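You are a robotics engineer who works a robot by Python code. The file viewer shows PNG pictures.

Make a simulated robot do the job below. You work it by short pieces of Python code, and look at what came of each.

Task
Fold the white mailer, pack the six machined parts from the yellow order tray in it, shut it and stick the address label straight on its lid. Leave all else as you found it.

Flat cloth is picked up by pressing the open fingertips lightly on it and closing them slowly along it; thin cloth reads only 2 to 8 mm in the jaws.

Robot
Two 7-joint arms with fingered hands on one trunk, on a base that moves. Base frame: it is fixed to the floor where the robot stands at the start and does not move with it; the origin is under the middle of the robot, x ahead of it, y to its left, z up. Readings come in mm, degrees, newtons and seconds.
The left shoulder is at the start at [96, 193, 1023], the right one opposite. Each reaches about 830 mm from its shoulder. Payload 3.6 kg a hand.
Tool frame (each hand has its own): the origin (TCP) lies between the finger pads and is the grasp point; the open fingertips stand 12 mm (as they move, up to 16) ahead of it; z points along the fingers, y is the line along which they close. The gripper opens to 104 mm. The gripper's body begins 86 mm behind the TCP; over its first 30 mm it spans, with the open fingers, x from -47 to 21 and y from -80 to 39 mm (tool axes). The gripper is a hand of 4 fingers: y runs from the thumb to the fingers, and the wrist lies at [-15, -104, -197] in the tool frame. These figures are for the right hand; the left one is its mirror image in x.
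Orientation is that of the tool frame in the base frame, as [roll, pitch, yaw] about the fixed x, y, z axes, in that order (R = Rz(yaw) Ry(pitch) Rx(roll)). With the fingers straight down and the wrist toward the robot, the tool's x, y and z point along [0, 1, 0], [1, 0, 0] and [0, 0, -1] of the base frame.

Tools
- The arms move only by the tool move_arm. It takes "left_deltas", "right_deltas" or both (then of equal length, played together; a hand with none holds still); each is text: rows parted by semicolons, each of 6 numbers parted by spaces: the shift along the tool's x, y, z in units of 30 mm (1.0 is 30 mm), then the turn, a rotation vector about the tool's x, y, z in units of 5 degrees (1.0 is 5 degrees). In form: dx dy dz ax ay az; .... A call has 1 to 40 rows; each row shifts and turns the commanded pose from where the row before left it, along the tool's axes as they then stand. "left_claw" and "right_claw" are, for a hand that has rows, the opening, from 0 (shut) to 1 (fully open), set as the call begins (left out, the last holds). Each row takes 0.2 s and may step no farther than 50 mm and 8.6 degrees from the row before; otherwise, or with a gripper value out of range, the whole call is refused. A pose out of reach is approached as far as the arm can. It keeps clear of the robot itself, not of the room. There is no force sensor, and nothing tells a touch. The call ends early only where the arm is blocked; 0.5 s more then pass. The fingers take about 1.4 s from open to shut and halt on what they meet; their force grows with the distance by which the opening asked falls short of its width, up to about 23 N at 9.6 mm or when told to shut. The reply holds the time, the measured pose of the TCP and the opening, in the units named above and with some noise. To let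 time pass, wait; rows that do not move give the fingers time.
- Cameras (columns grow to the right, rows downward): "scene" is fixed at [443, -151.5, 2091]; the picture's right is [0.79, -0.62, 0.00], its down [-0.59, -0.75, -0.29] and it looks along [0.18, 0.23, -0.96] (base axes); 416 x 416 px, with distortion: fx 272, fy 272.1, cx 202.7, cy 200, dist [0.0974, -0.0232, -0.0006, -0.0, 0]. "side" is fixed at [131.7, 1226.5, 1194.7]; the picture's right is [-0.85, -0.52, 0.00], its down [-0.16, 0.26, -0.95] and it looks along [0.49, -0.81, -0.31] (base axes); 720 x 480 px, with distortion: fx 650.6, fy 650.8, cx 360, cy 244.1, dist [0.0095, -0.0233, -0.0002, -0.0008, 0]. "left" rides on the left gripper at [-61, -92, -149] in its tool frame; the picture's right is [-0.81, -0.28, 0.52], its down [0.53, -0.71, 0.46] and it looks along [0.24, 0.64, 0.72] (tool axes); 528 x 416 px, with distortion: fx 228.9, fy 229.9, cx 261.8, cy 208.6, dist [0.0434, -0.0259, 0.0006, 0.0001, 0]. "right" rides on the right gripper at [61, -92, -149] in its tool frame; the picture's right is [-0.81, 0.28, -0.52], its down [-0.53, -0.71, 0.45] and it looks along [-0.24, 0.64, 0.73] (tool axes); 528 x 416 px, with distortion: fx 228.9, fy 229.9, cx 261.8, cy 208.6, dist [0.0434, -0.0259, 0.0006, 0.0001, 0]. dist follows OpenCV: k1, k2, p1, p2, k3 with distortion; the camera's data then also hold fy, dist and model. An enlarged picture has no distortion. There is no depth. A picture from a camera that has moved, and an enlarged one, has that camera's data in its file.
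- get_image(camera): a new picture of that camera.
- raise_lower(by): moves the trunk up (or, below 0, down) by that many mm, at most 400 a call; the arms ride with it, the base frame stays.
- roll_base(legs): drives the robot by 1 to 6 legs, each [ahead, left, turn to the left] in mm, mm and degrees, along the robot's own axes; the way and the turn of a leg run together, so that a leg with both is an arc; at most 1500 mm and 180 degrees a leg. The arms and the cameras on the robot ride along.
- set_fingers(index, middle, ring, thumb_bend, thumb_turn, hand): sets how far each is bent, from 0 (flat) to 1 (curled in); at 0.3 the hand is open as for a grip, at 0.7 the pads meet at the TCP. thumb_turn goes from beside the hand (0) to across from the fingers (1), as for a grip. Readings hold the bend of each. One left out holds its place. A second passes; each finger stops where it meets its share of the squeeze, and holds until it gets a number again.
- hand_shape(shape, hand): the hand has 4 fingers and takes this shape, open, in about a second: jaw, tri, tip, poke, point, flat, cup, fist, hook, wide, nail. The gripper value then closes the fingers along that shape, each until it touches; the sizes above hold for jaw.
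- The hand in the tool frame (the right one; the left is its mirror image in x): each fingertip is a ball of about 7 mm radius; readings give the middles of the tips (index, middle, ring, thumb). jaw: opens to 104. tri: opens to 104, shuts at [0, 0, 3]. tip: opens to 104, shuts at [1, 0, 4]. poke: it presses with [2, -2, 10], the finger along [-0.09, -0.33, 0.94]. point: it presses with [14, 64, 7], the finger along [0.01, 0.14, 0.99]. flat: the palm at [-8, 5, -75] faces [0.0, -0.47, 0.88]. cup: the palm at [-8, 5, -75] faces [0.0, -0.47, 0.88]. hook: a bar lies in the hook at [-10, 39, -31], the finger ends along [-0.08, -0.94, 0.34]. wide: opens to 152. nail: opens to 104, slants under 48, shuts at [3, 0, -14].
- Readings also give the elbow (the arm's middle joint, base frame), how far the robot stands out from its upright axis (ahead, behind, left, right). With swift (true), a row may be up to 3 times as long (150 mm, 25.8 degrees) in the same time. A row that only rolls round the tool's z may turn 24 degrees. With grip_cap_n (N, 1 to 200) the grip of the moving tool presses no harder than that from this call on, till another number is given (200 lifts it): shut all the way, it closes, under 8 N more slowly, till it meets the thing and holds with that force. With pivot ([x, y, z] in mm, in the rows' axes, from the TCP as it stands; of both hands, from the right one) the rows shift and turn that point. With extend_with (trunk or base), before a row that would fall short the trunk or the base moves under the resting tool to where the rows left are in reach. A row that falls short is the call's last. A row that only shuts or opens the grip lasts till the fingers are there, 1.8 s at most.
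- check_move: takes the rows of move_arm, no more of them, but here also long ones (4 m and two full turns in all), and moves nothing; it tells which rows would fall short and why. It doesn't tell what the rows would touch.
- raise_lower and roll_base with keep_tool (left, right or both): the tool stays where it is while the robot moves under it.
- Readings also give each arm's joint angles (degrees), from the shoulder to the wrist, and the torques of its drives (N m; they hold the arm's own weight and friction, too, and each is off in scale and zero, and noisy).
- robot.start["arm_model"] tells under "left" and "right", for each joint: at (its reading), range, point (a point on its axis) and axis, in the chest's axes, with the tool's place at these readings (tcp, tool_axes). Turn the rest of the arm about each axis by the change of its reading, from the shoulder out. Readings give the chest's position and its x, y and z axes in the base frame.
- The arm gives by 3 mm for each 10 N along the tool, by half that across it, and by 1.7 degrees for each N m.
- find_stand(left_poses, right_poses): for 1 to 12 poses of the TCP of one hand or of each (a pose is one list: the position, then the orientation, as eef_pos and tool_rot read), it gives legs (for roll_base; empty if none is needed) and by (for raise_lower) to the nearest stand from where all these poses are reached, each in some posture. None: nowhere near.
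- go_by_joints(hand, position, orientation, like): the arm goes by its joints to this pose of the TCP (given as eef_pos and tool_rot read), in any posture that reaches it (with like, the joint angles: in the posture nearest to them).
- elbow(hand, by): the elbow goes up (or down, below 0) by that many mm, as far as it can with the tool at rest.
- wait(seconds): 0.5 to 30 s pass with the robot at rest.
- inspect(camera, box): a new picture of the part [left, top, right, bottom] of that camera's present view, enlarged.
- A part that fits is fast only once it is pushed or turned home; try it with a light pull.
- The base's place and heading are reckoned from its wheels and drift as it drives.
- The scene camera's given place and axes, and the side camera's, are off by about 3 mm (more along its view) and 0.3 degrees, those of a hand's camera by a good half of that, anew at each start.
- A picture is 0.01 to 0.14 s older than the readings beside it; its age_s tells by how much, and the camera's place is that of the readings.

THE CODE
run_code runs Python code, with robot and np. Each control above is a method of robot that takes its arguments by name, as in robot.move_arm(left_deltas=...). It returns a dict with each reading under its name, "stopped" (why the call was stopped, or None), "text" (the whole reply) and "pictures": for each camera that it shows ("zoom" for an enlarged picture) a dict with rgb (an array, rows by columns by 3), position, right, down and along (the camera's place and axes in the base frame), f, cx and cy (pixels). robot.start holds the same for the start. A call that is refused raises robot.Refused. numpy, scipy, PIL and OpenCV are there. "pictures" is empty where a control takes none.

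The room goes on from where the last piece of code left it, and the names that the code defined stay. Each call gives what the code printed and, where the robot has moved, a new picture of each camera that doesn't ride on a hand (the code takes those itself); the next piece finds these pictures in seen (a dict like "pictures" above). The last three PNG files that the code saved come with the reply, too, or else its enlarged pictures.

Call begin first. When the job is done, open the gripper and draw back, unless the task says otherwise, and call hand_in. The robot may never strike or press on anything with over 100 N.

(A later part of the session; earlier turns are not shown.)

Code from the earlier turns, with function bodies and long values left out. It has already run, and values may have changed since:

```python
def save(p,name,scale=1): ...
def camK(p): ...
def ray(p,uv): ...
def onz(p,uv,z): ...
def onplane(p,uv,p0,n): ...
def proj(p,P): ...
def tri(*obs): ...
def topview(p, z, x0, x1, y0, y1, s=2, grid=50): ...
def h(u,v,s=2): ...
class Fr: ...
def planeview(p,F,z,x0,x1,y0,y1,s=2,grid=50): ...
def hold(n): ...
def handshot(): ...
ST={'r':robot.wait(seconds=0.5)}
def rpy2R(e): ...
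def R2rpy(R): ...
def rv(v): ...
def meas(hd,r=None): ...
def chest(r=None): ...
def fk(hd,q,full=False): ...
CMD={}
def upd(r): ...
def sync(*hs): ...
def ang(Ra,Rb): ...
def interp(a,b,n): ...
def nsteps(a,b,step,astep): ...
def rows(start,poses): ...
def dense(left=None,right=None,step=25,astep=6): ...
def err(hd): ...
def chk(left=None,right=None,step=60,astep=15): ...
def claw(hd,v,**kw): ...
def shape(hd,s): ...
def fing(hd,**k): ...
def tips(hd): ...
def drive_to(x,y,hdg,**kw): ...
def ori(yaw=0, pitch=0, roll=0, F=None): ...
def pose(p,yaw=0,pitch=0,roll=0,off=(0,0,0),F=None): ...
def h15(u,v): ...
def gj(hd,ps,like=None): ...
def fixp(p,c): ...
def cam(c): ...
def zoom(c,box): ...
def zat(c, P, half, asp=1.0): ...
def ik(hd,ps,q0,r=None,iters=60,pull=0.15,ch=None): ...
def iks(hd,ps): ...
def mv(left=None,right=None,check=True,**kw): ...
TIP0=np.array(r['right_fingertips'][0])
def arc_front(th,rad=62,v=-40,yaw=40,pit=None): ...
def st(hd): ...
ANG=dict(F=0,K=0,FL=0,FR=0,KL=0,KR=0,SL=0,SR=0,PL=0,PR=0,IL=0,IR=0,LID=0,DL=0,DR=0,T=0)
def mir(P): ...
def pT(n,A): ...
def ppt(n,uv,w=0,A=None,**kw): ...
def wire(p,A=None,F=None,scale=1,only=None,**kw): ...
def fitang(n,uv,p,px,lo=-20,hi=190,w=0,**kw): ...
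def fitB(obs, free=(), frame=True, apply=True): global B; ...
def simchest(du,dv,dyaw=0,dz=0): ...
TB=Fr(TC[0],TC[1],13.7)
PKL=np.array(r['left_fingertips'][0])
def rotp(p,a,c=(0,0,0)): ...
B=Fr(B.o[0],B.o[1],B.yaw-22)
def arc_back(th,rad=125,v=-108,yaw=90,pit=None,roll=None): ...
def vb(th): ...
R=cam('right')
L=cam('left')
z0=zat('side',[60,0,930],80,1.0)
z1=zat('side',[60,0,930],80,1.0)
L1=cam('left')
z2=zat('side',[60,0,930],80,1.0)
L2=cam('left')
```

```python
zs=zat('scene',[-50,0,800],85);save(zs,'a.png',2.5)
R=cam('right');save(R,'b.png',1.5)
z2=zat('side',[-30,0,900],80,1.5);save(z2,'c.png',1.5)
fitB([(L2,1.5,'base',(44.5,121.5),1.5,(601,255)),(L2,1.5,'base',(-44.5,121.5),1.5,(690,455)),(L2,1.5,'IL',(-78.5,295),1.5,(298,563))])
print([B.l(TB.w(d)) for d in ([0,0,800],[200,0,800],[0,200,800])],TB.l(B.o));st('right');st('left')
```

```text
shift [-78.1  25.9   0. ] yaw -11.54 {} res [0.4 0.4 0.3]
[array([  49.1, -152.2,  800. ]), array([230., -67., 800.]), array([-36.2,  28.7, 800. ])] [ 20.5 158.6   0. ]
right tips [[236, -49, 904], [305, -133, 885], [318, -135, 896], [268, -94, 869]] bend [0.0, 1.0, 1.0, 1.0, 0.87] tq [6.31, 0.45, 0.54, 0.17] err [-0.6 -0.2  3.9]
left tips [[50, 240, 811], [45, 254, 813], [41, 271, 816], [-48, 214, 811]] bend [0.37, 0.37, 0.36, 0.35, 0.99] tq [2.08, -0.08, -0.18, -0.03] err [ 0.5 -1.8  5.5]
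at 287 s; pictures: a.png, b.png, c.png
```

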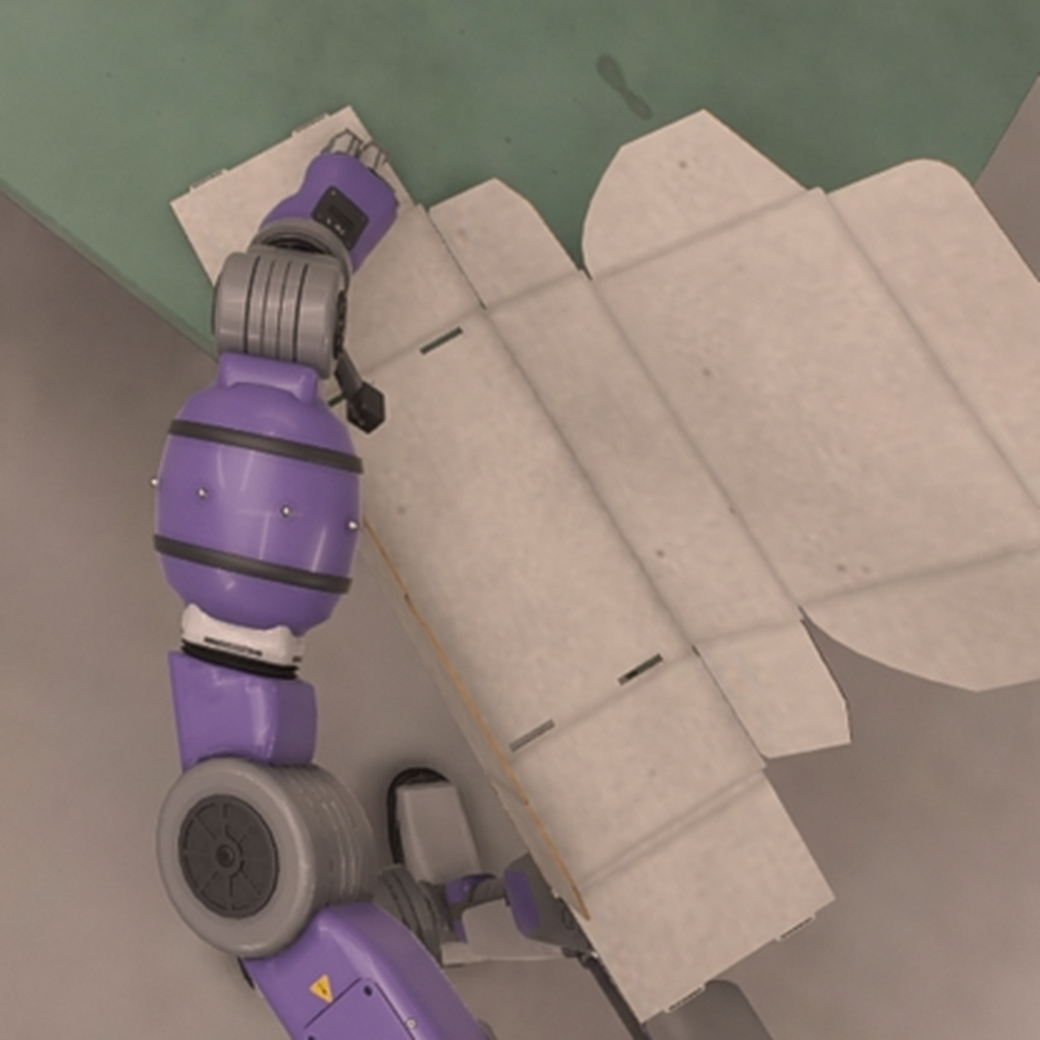

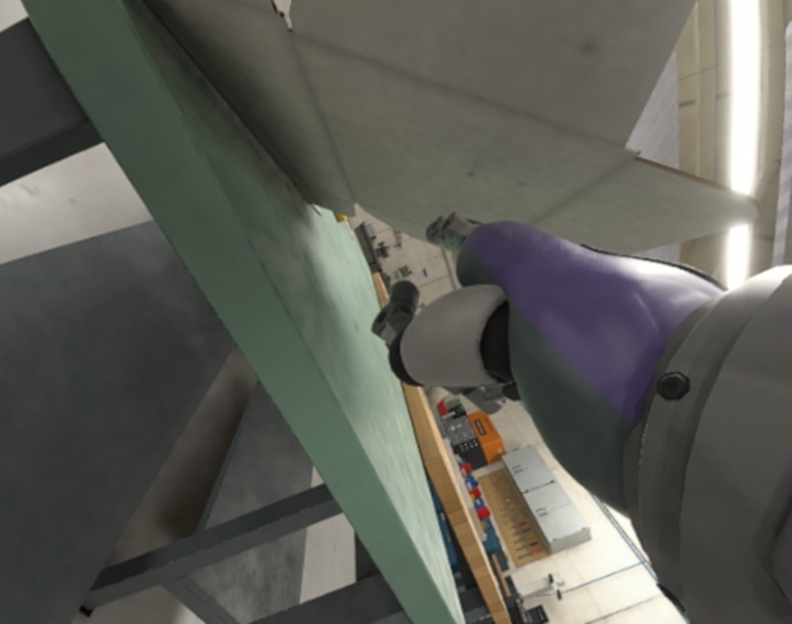

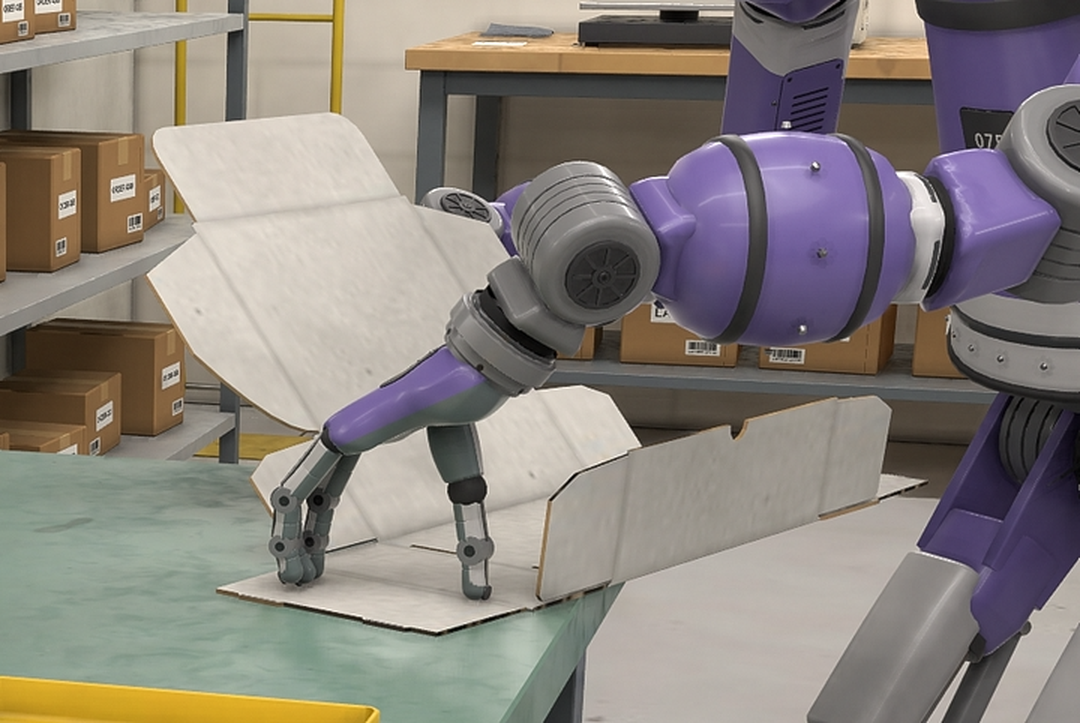

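```python
ANG['K']=50;ANG['LID']=-2
P,Rr=CMD['right'];mv(right=[(P+B.R@np.array([40,-30,-10]),Rr),(P+B.R@np.array([110,-130,10]),Rr)],step=15)
P,Rr=CMD['left'];mv(left=(P+[0,0,12],Rr),step=6)
z2=zat('side',[-30,0,900],80,1.5)
mv(left=(P+[0,0,140],Rr),lc=1)
print('robot',B.l(ST['r']['robot x, y, heading'][:2]+[0]),ST['r']['robot x, y, heading'][2]-B.yaw)
for ps in [pose([-125,0,950],90,0,-15),pose([-115,0,822],90,0,-15)]: iks('left',ps);print()
L=cam('left');R=cam('right');save(np.hstack([wire(L,scale=1.5),wire(R,scale=1.5)]),'a.png');save(wire(z2,scale=1.5),'b.png')
```

```text
right at [ 413.9 -220.7  853.8] err [-2.8 -0.5  2.4] 0.3 w 50.9 q [ -11   24   44  106  116  -58 -117]
left at [ -1.5 229.2 821.5] err [-1.2 -1.8  0.5] 0.1 w 90.6 q [ 78  25 -46  60  70 -61 -38]
left at [ -1.4 230.4 949.2] err [-1.1 -0.7  0.2] 0.1 w 97.2 q [ 87  28 -44  70  71 -74 -27]
robot [ -77. -414.    0.] 71.54000239063382

   [ 19  44 -27 138   6 -78  72] margin 6 elbow [-438. -228.  959.]
   [-63 128  38 138   6 -70 140] margin 3 elbow [-400.  -22. 1178.]
at 295 s; pictures: scene, side, a.png, b.png
```

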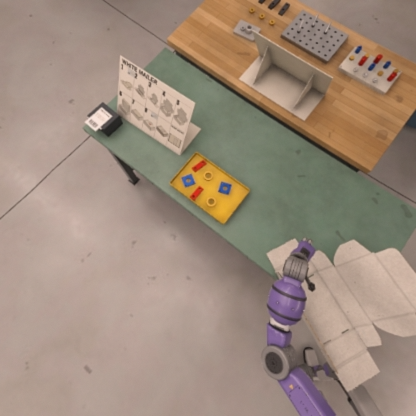

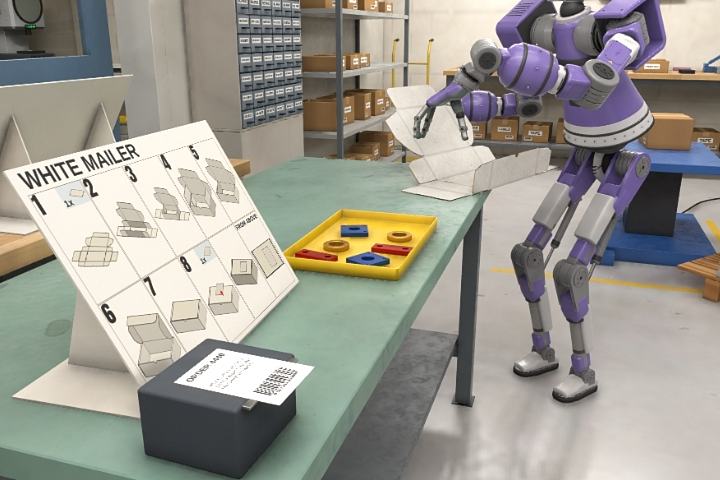

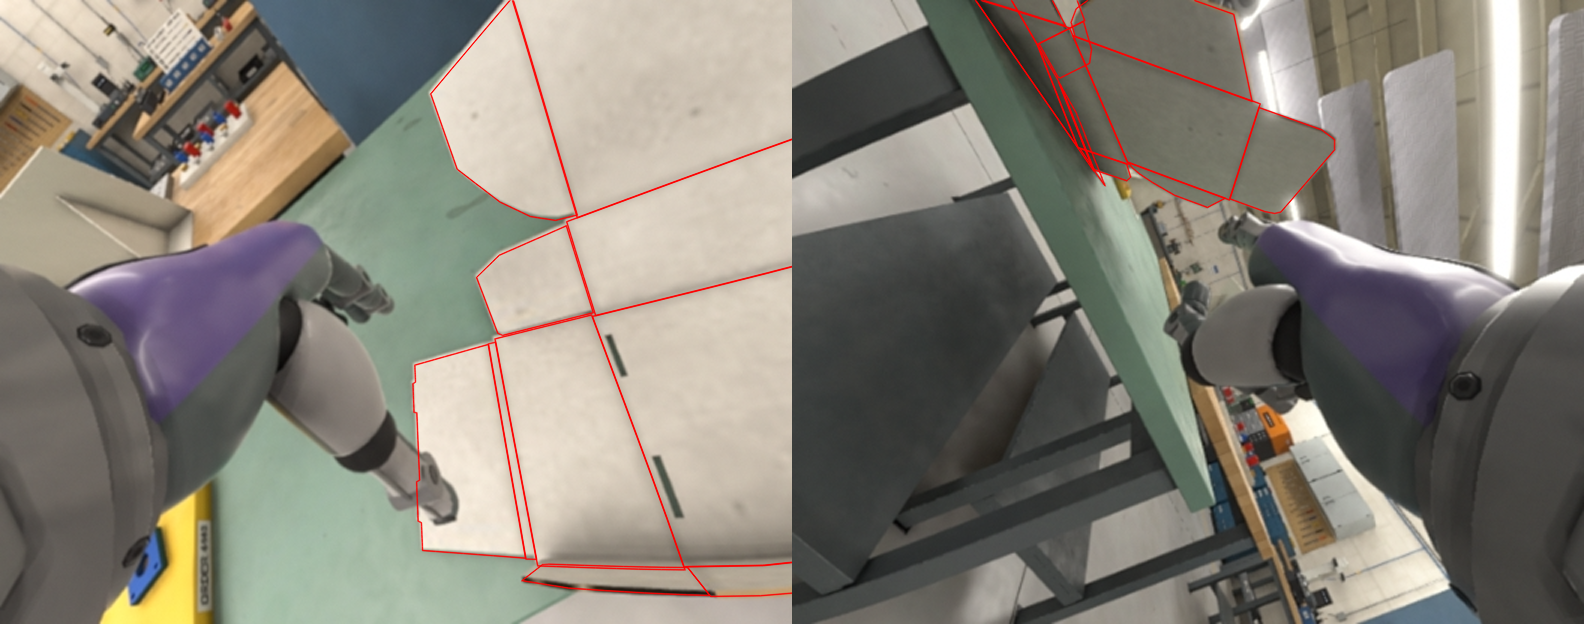

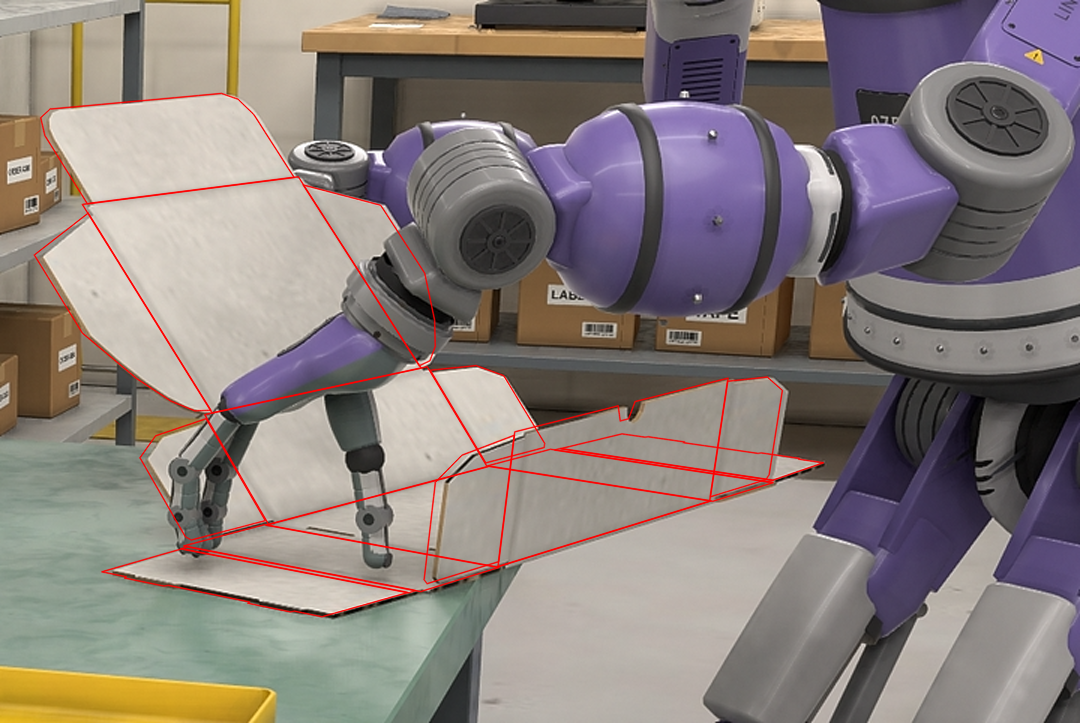

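```python
ANG['F']=85
upd(robot.raise_lower(by=90));sync()
print(B.l(meas('left')[0]),B.l(meas('right')[0]),B.l(chest()[0]))
def pushpose(F,du=0,z=818,v=0): return pose([-84-1.5-7-1+du,v,z],90,0,15,off=(-3,0,3),F=F)
Bt=Fr(*TB.w([125,150,0])[:2],TB.yaw-4)
def Fi(a,b,t): return Fr(*(a.o*(1-t)+b.o*t)[:2],a.yaw*(1-t)+b.yaw*t)
print(B.l(Bt.o),Bt.yaw)
path=[pose([-60,150,1000],50),pushpose(B,-25,930),pushpose(B,-25)]
print(chk(left=path+[pushpose(Fi(B,Bt,t)) for t in np.linspace(0,1,6)]))
print(B.l(pushpose(B)[0]+pushpose(B)[1]@np.array([0,0,-100])))
```

```text
[  -0.8  229.3 1039.3] [ 414.  -219.3  942.1] [ -80.  -412.4 1298.8]
[98.2 36.7  0. ] 9.7
every row is in reach
left fingertips at the last pose, as now bent (base frame): [[793.0, -493.0, 816.0], [776.0, -492.0, 820.0], [762.0, -493.0, 829.0], [808.0, -606.0, 819.0]]
[-69.7  -0.  918.3]
at 299 s; pictures: scene, side
```

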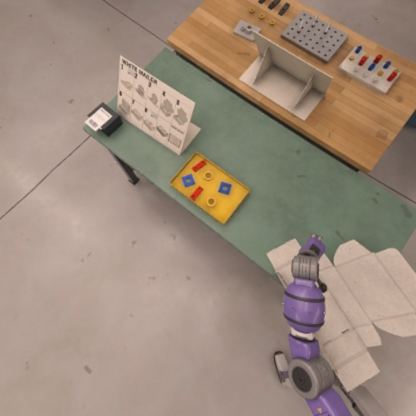

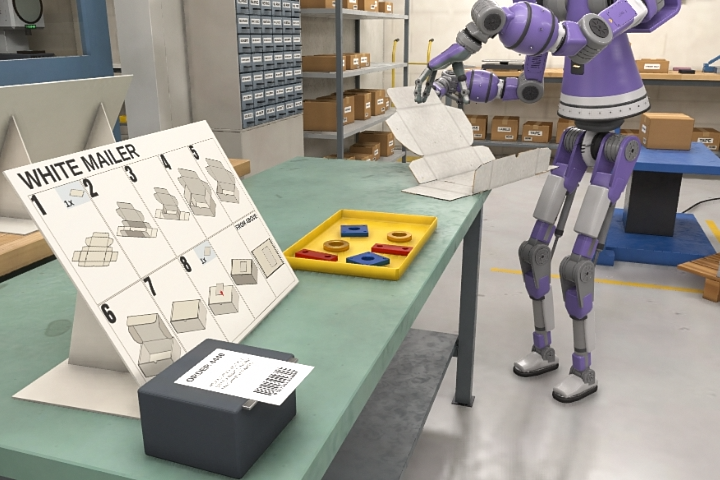

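```python
def pushpose(F,du=0,z=818,v=-10): return pose([-84-1.5-7-1+du,v,z],90,0,-15,off=(-3,0,3),F=F)
mv(left=[pose([-60,150,1000],50),pushpose(B,-25,930),pushpose(B,-25)])
B0=B
mv(left=[pushpose(Fi(B0,Bt,t)) for t in np.linspace(0,1,9)],step=8)
B=Bt
mv(left=[pushpose(B,-12),pushpose(B,-20,930)])
zs=zat('scene',[20,0,800],80);save(wire(zs,scale=2.5),'b.png')
L=cam('left');R=cam('right');save(np.hstack([wire(L,scale=1.5),wire(R,scale=1.5)]),'a.png')
```

```text
left at [-121.4   -9.1  820.5] err [0.8 0.9 0.4] 0.2 w 97.2 q [  0  27 -21 116   0 -60  57]
left at [ 10.8  -6.9 820.8] err [-0.4  0.9  0.7] 0.4 w 97.2 q [ 18   9 -42 100 -25 -82  88]
left at [-116.2   -8.8  932.8] err [1.  1.2 0.7] 0.3 w 97.2 q [  24   12  -42  120  -18 -102   81]
at 316 s; pictures: scene, side, b.png, a.png
```

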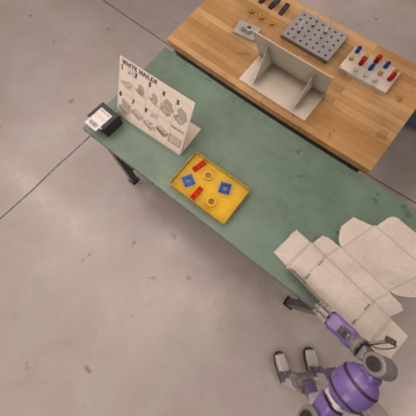

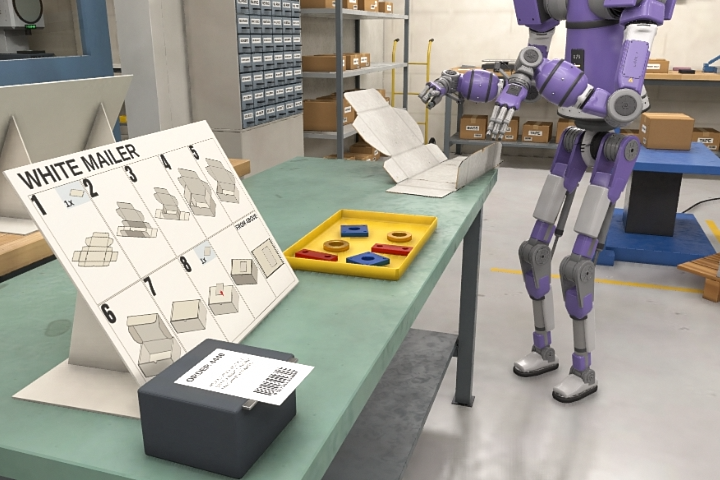

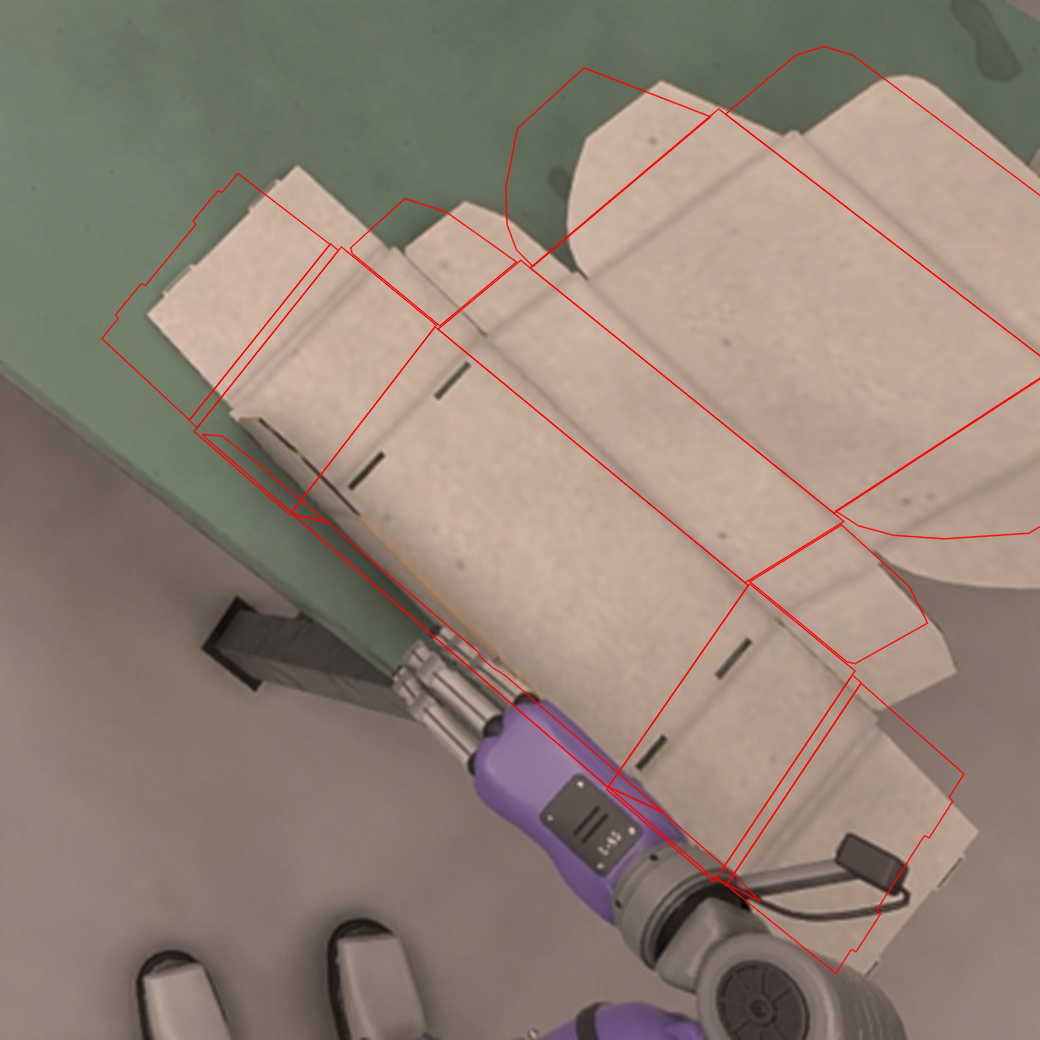

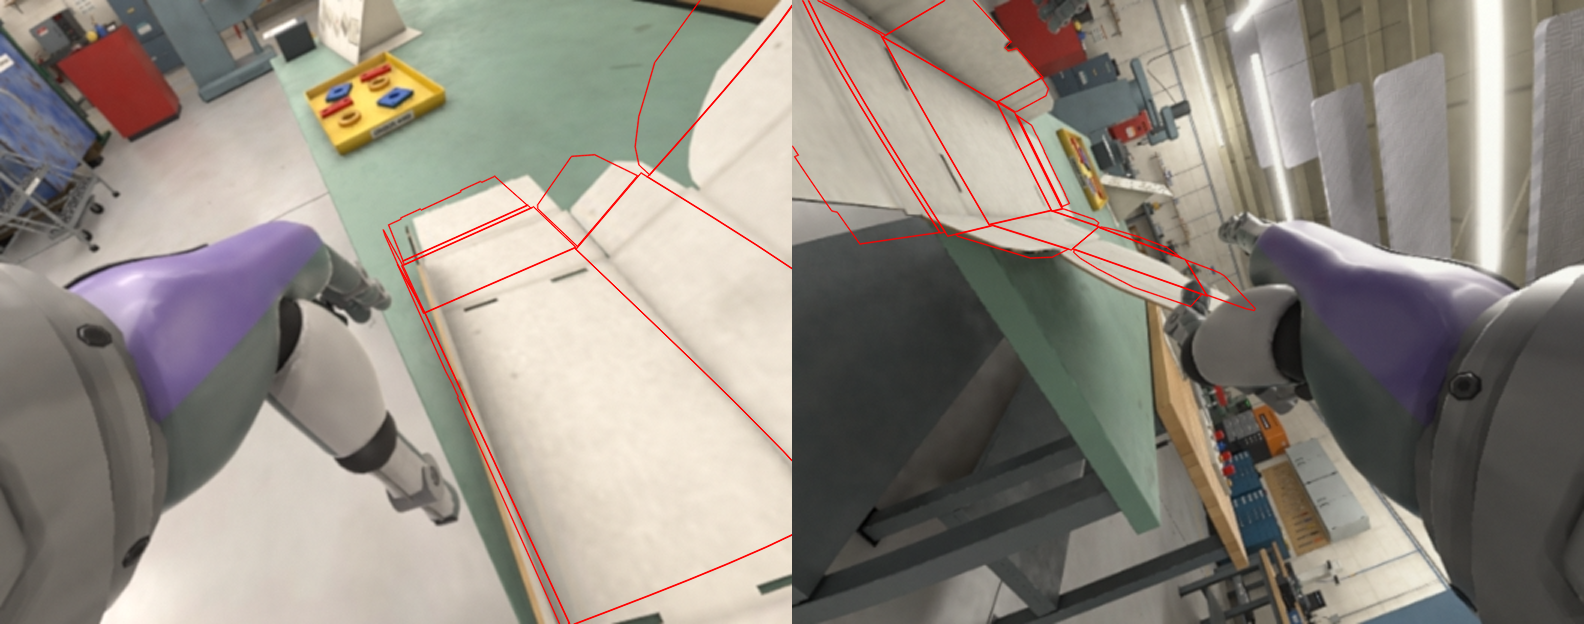

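```python
fitB([(zs,2.5,'base',(44.5,121.5),1.5,(452,381)),(zs,2.5,'base',(-44.5,121.5),1.5,(366,470)),(zs,2.5,'base',(44.5,-121.5),1.5,(733,659)),(zs,2.5,'base',(-44.5,-121.5),1.5,(651,752)),(zs,2.5,'IR',(78.5,-295),1.5,(978,831)),(zs,2.5,'IL',(78.5,295),1.5,(298,165))])
fitB([(L,1.5,'base',(44.5,121.5),1.5,(569,274)),(L,1.5,'base',(-44.5,121.5),1.5,(480,305)),(R,1.5,'base',(44.5,-121.5),1.5,(158,173))],apply=False)
print(TB.l(B.o),[B.l(TB.w(d)) for d in ([0,0,800],[200,0,800],[0,200,800])]);st('right')
print('robot',B.l(ST['r']['robot x, y, heading'][:2]+[0]),ST['r']['robot x, y, heading'][2]-B.yaw)
for nm,hd,ps in [('hold','left',pose([-62,-75,812],0)),('p55','right',arc_back(45,110,-90)),('p125','right',arc_back(125,110,-90))]:
    print(nm);iks(hd,ps)
```

```text
shift [  5.4 -19.1   0. ] yaw 4.20 {} res [0.6 0.4 1.1 2.8 1.6 0.6]
shift [-3.3 -0.2  0. ] yaw 3.68 {} res [1.1 0.4 1.4]
[129.1 130.5   0. ] [array([-105.8, -150.1,  800. ]), array([  91.5, -117.1,  800. ]), array([-138.8,   47.2,  800. ])]
right tips [[173, -254, 1003], [216, -353, 983], [228, -359, 994], [191, -306, 967]] bend [0.0, 1.0, 1.0, 1.0, 0.87] tq [5.86, 0.87, 0.31, 0.14] err [1.2 0.8 1.2]
robot [-298.2 -367.8    0. ] 55.79746487349814
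hold
   [ 38  24 -62  97  33 -52   3] margin 47 elbow [-454.  -66. 1038.]
   [  69   28 -104   97 -149   35 -139] margin 15 elbow [-413.   23. 1137.]
p55
   [ 16  44 -33  66   0  32  18] margin 64 elbow [  64. -541. 1064.]
   [ 21  48 -45  66  17  33   7] margin 64 elbow [  82. -537. 1079.]
p125
   [-14  23  -8 106 -34   6 -11] margin 38 elbow [ -85. -607. 1023.]
   [ 11  55 -56 106 -86 -37  68] margin 38 elbow [  77. -585. 1097.]
   [-13  24  -8 106 153  -6 163] margin 9 elbow [ -82. -608. 1024.]
at 316 s; pictures: none, as the robot has not moved
```

```python
mv(left=[pose([-85,-30,950],45),pose([-65,-70,940],0)],lc=0.48)
mv(left=[pose([-65,-70,830],0),pose([-65,-70,816],0)],step=12)
mv(left=pose([-65,-70,805],0),step=5);st('left')
P,Rr=CMD['right']
mv(right=[(P+B.R@np.array([30,-20,-40]),Rr),arc_back(30,125,-260,pit=40),arc_back(36,120,-200,pit=38),arc_back(40,115,-90,pit=38)],step=20);st('right')
L=cam('left');R=cam('right');save(np.hstack([wire(L,scale=1.5),wire(R,scale=1.5)]),'a.png')
```

```text
left at [-63.9 -70.  939.1] err [ 1.1 -0.  -0.9] 0.2 w 50.0 q [ 44  26 -54 115  39 -73   8]
left at [-64.1 -67.9 815. ] err [ 0.9  2.1 -1. ] 0.2 w 50.1 q [ 37  24 -60  97  34 -53   1]
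left at [-60.9 -67.6 813.4] err [4.1 2.4 8.4] 1.1 w 49.0 q [ 37  24 -60  96  33 -51   0]
left tips [[-31, -74, 811], [-31, -56, 811], [-28, -41, 814], [-94, -68, 810]] bend [0.53, 0.53, 0.51, 0.51, 1.0] tq [0.16, -0.14, -1.12, -0.19] err [4.1 2.4 8.4]
right at [ 216.1 -151.2  797.4] err [ 0.5 -0.2  1.5] 0.5 w 50.9 q [  15   11   28   66   91  -58 -120]
right tips [[179, -90, 868], [212, -191, 839], [226, -198, 847], [186, -143, 829]] bend [0.0, 1.0, 1.0, 1.0, 0.87] tq [6.08, 0.82, -0.16, 0.1] err [ 0.5 -0.2  1.5]
at 331 s; pictures: scene, side, a.png
```

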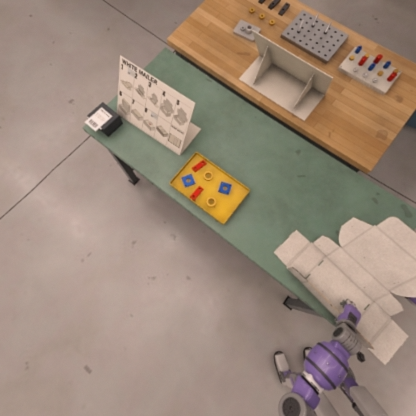

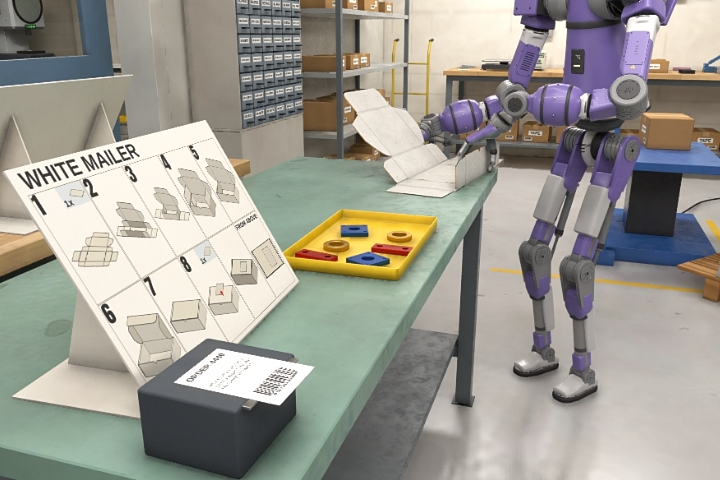

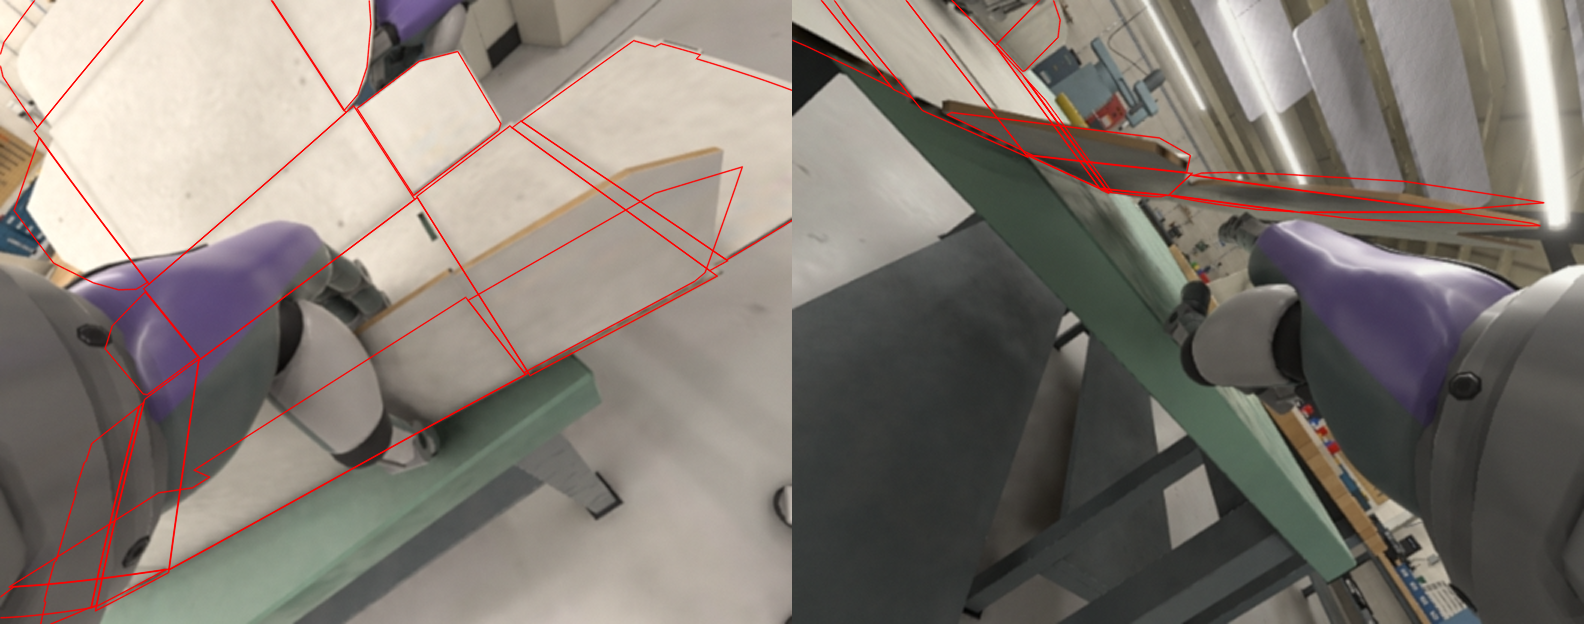

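```python
mv(right=[arc_back(t,v=-85,rad=110) for t in range(45,101,5)],step=10);st('right');st('left')
z0=zat('side',[40,0,930],75,1.0);L1=cam('left')
save(wire(z0,K=98,scale=1.5),'a.png');save(wire(L1,scale=1.5,K=98),'b.png')
```

```text
right at [ 141.2 -151.4  869.3] err [ 1.8 -1.2  1.5] 0.4 w 49.1 q [  -8   12   10  103   87  -28 -127]
right tips [[80, -86, 909], [116, -190, 905], [124, -196, 919], [100, -141, 882]] bend [0.0, 1.0, 1.0, 1.0, 0.87] tq [6.22, 0.34, -0.22, 0.02] err [ 1.8 -1.2  1.5]
left tips [[-34, -75, 812], [-29, -58, 812], [-29, -42, 815], [-94, -70, 811]] bend [0.54, 0.5, 0.51, 0.5, 1.0] tq [0.39, -0.19, -0.91, -0.11] err [3.  0.7 9.8]
at 335 s; pictures: scene, side, a.png, b.png
```

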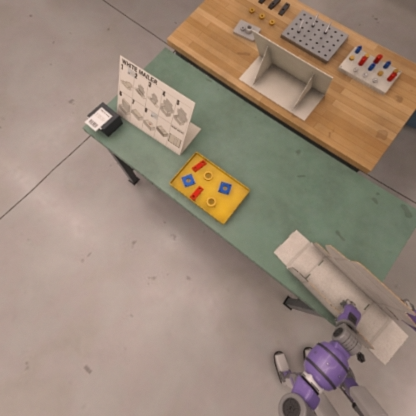

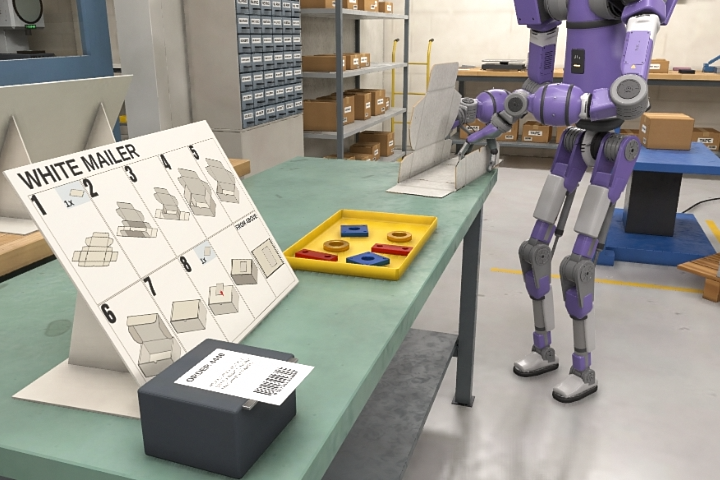

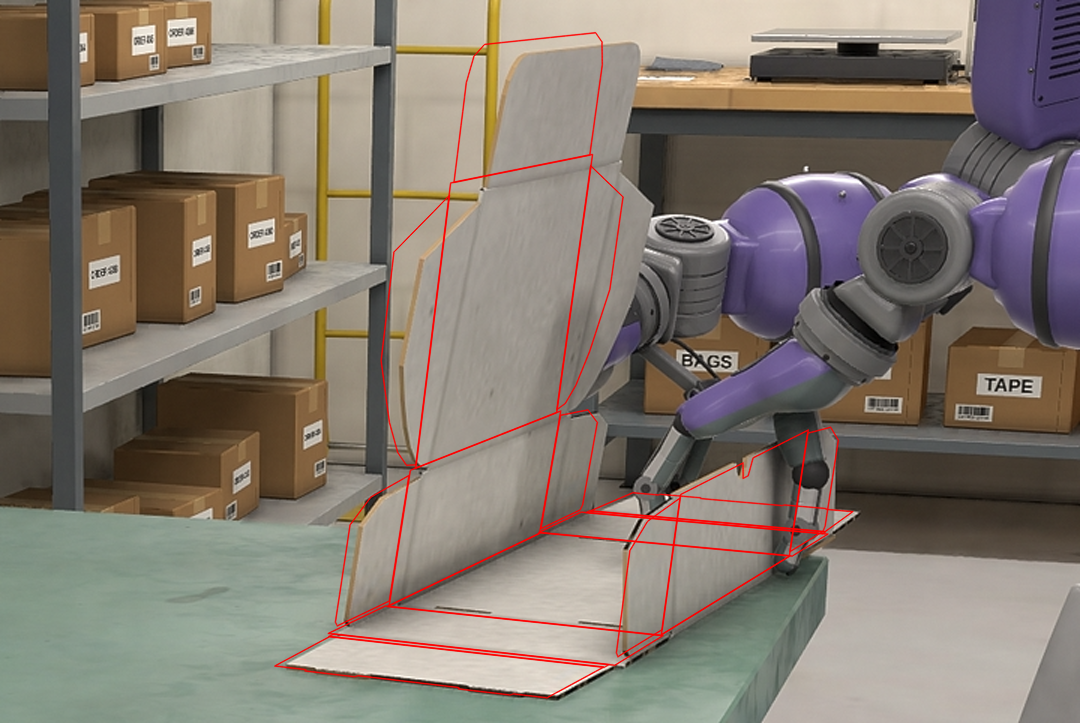

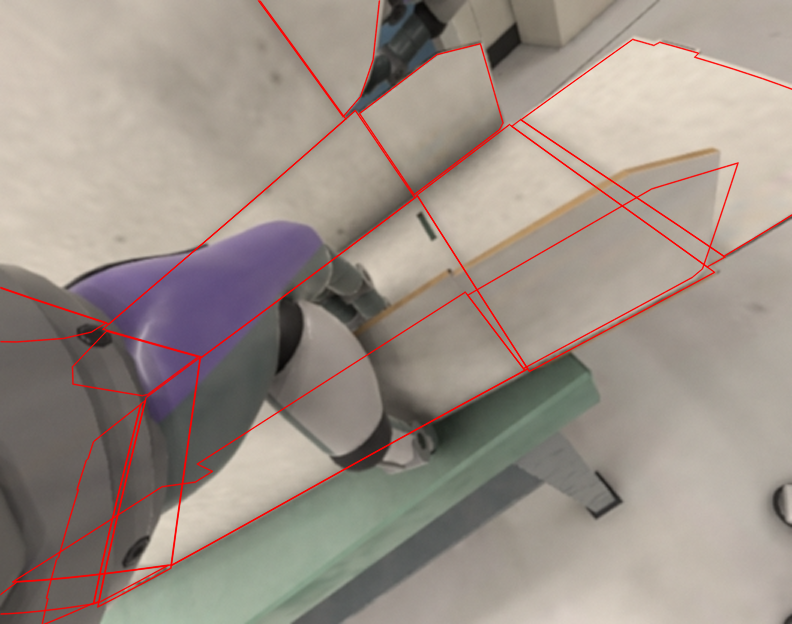

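```python
mv(right=[arc_back(t,v=-85,rad=105) for t in [105,110,115,120,124,128]],step=10);st('right')
z1=zat('side',[40,0,930],75,1.0);L1=cam('left')
mv(right=[arc_back(t,v=-85,rad=105) for t in range(120,55,-8)],step=10)
z2=zat('side',[40,0,930],75,1.0);L2=cam('left')
save(np.hstack([wire(z1,K=122,LID=7),wire(z2,K=84)]),'a.png')
save(np.hstack([wire(L1,scale=1.5,K=122,LID=7),wire(L2,scale=1.5,K=84)]),'b.png')
```

```text
right at [  99.9 -150.9  860.3] err [ 0.2 -0.8 -0.4] 0.2 w 52.9 q [ -13    7    6  104  100  -22 -156]
right tips [[29, -86, 895], [68, -189, 890], [74, -196, 905], [57, -141, 864]] bend [0.0, 1.0, 1.0, 1.0, 0.87] tq [6.5, 0.29, -0.43, 0.11] err [ 0.2 -0.8 -0.4]
right at [ 200.  -146.   816.9] err [ 2.5 -1.1  1.1] 0.5 w 50.1 q [   6   22    7   76  113  -38 -128]
at 341 s; pictures: scene, side, a.png, b.png
```

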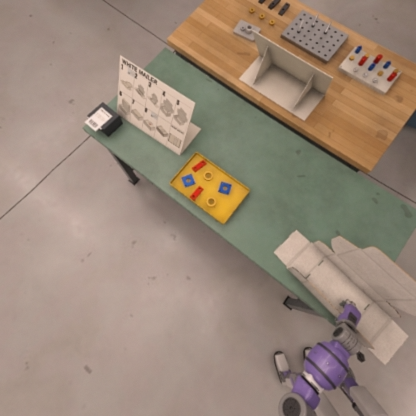

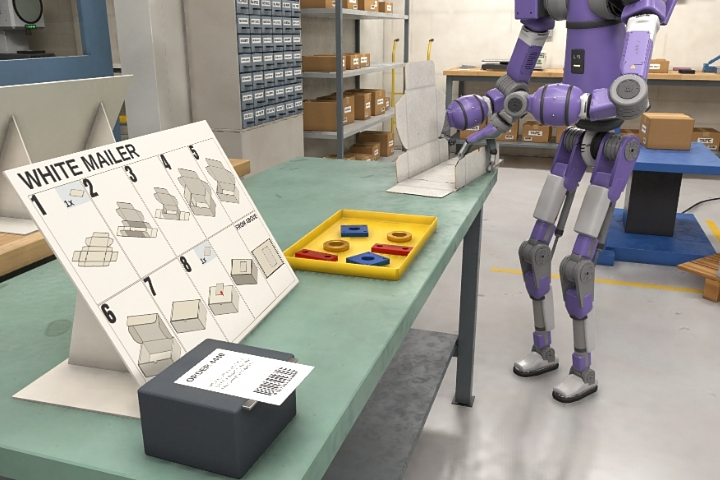

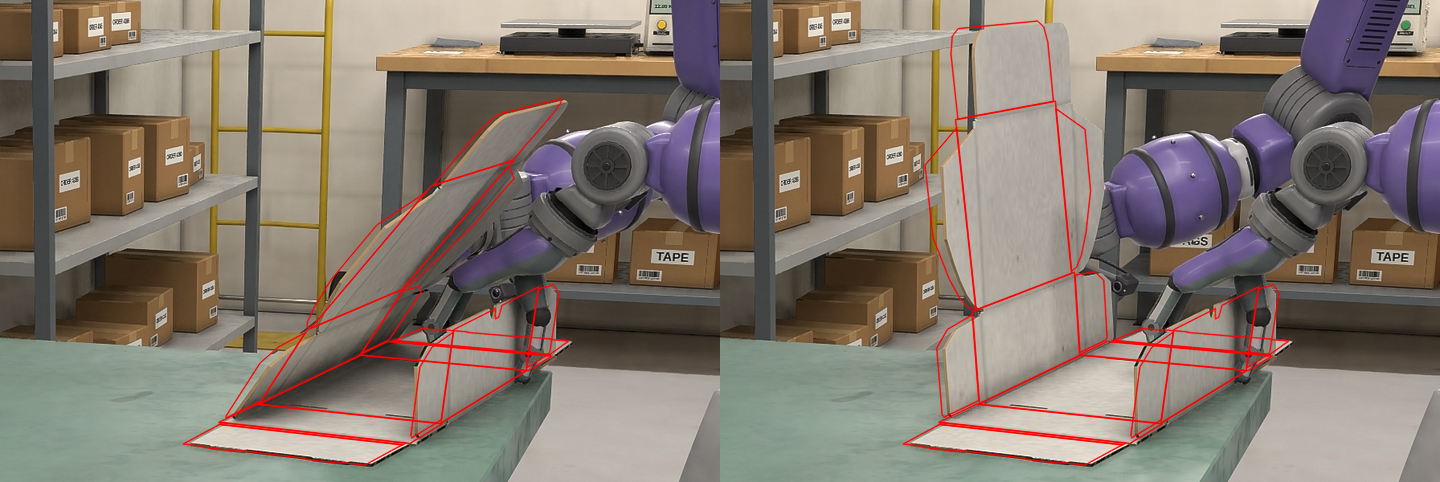

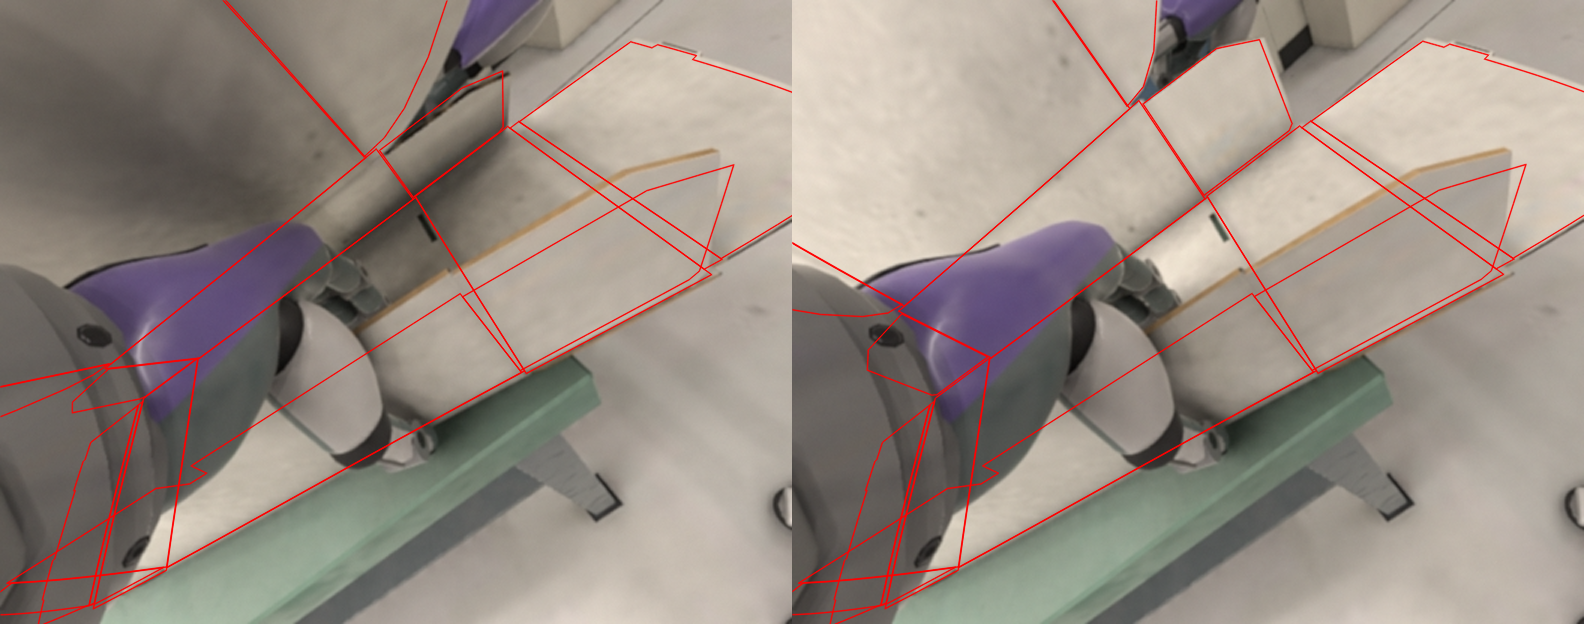

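```python
ANG['K']=84;ANG['LID']=1
za=zat('side',[84,0,1000],50,1.0)
upd(robot.wait(seconds=30))
zb=zat('side',[84,0,1000],50,1.0)
save(np.hstack([wire(za),wire(zb)]),'a.png')
```

```text
at 371 s; pictures: scene, side, a.png
```

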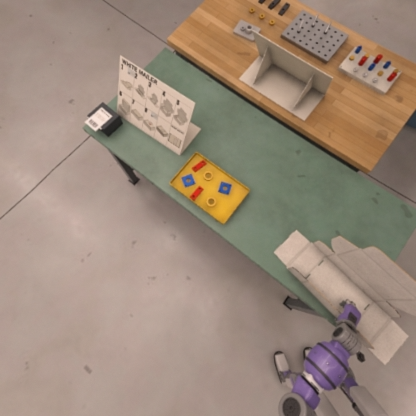

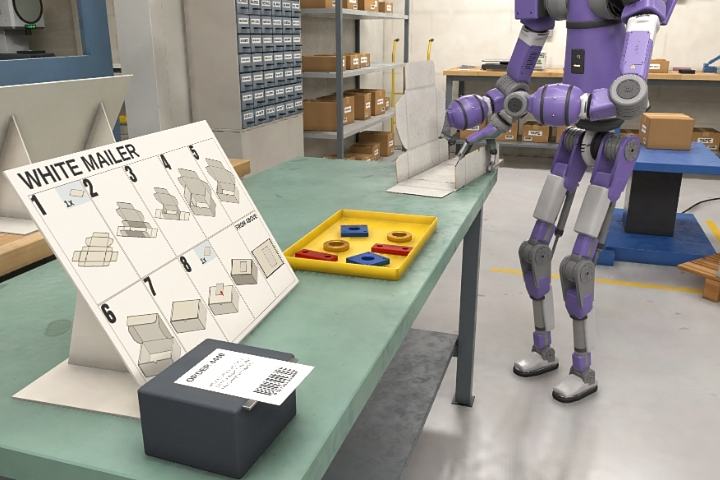

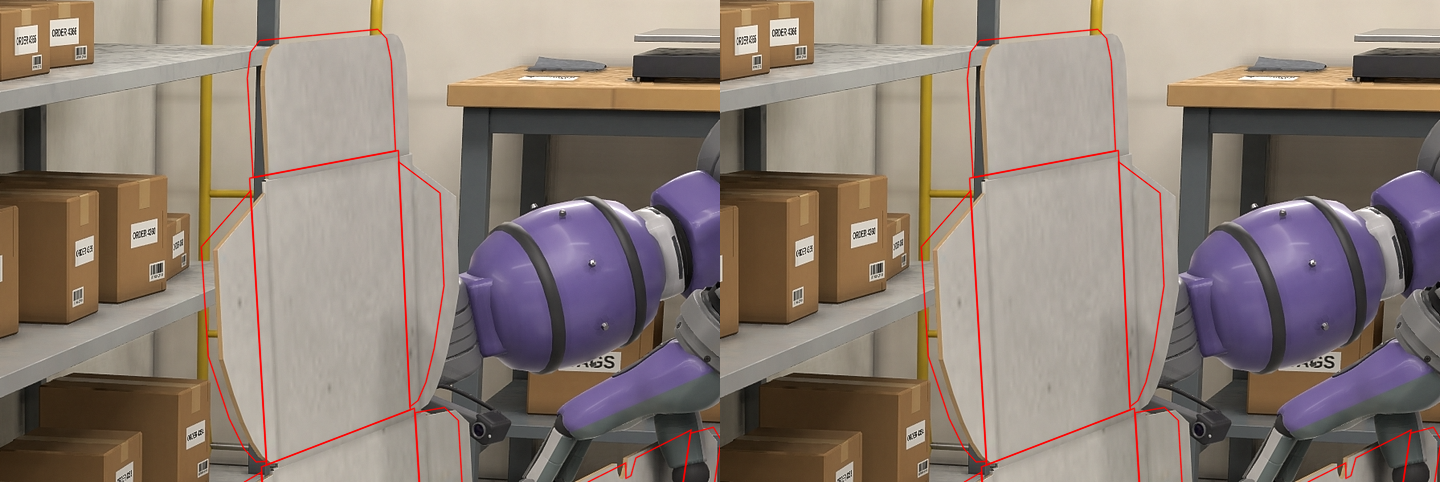

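```python
TOL=[20,7]
def _mv(left=None,right=None,step=25,astep=6,lc=None,rc=None,quiet=False,**kw):
    D=dense(left,right,step,astep);n=len(next(iter(D.values())))
    for i in range(0,n,40):
        a=dict(kw)
        for k in D: a[k+'_deltas']=rows(CMD[k],D[k][i:i+40])
        if lc is not None: a['left_claw']=lc
        if rc is not None: a['right_claw']=rc
        r=upd(robot.move_arm(**a))
        for k in D: CMD[k]=D[k][i:i+40][-1]
        bad=[k for k in D if np.linalg.norm(err(k)[0])>TOL[0] or err(k)[1]>TOL[1]]
        if r['stopped'] or bad:
            print('!! short',bad,[ (k,err(k)) for k in D]);print(r['text'][:300]);sync(*D.keys());raise RuntimeError('move fell short')
    if not quiet:
        for k in D: print(k,'at',B.l(meas(k)[0]),'err',err(k)[0]@B.R,'%.1f'%err(k)[1],'w',r[k+'_grip_width'],'q',np.round(r[k+'_joint angles']).astype(int))
    return r
def rel(hd,d,**kw):
    P,Rr=CMD[hd];return mv(**{hd:(P+B.R@np.array(d,float),Rr)},**kw)
rel('left',[-3,0,20],step=8);rel('left',[-3,0,100])
mv(right=[arc_back(60,110,-200,pit=30),pose([150,-240,900],100,5,off=TIP0)])
mv(left=[pose([-5,-20,935],0)])
L=cam('left');R=cam('right');save(np.hstack([wire(L,scale=1.5),wire(R,scale=1.5)]),'a.png')
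```

```text
left at [-66.6 -68.9 824.4] err [ 1.4  1.1 -0.6] 0.4 w 50.1 q [ 37  25 -59  99  34 -55   2]
left at [-70.9 -69.8 925. ] err [0.1 0.2 0. ] 0.4 w 50.6 q [ 43  27 -55 114  38 -70   8]
right at [ 179.  -332.7  865.8] err [ 0.7 -0.8  1. ] 0.7 w 50.1 q [-30  70  10 103 108 -33 -64]
left at [ -3.7 -19.2 934.2] err [ 1.3  0.8 -0.8] 0.4 w 50.6 q [ 53  18 -54  95  44 -69   0]
at 378 s; pictures: scene, side, a.png
```

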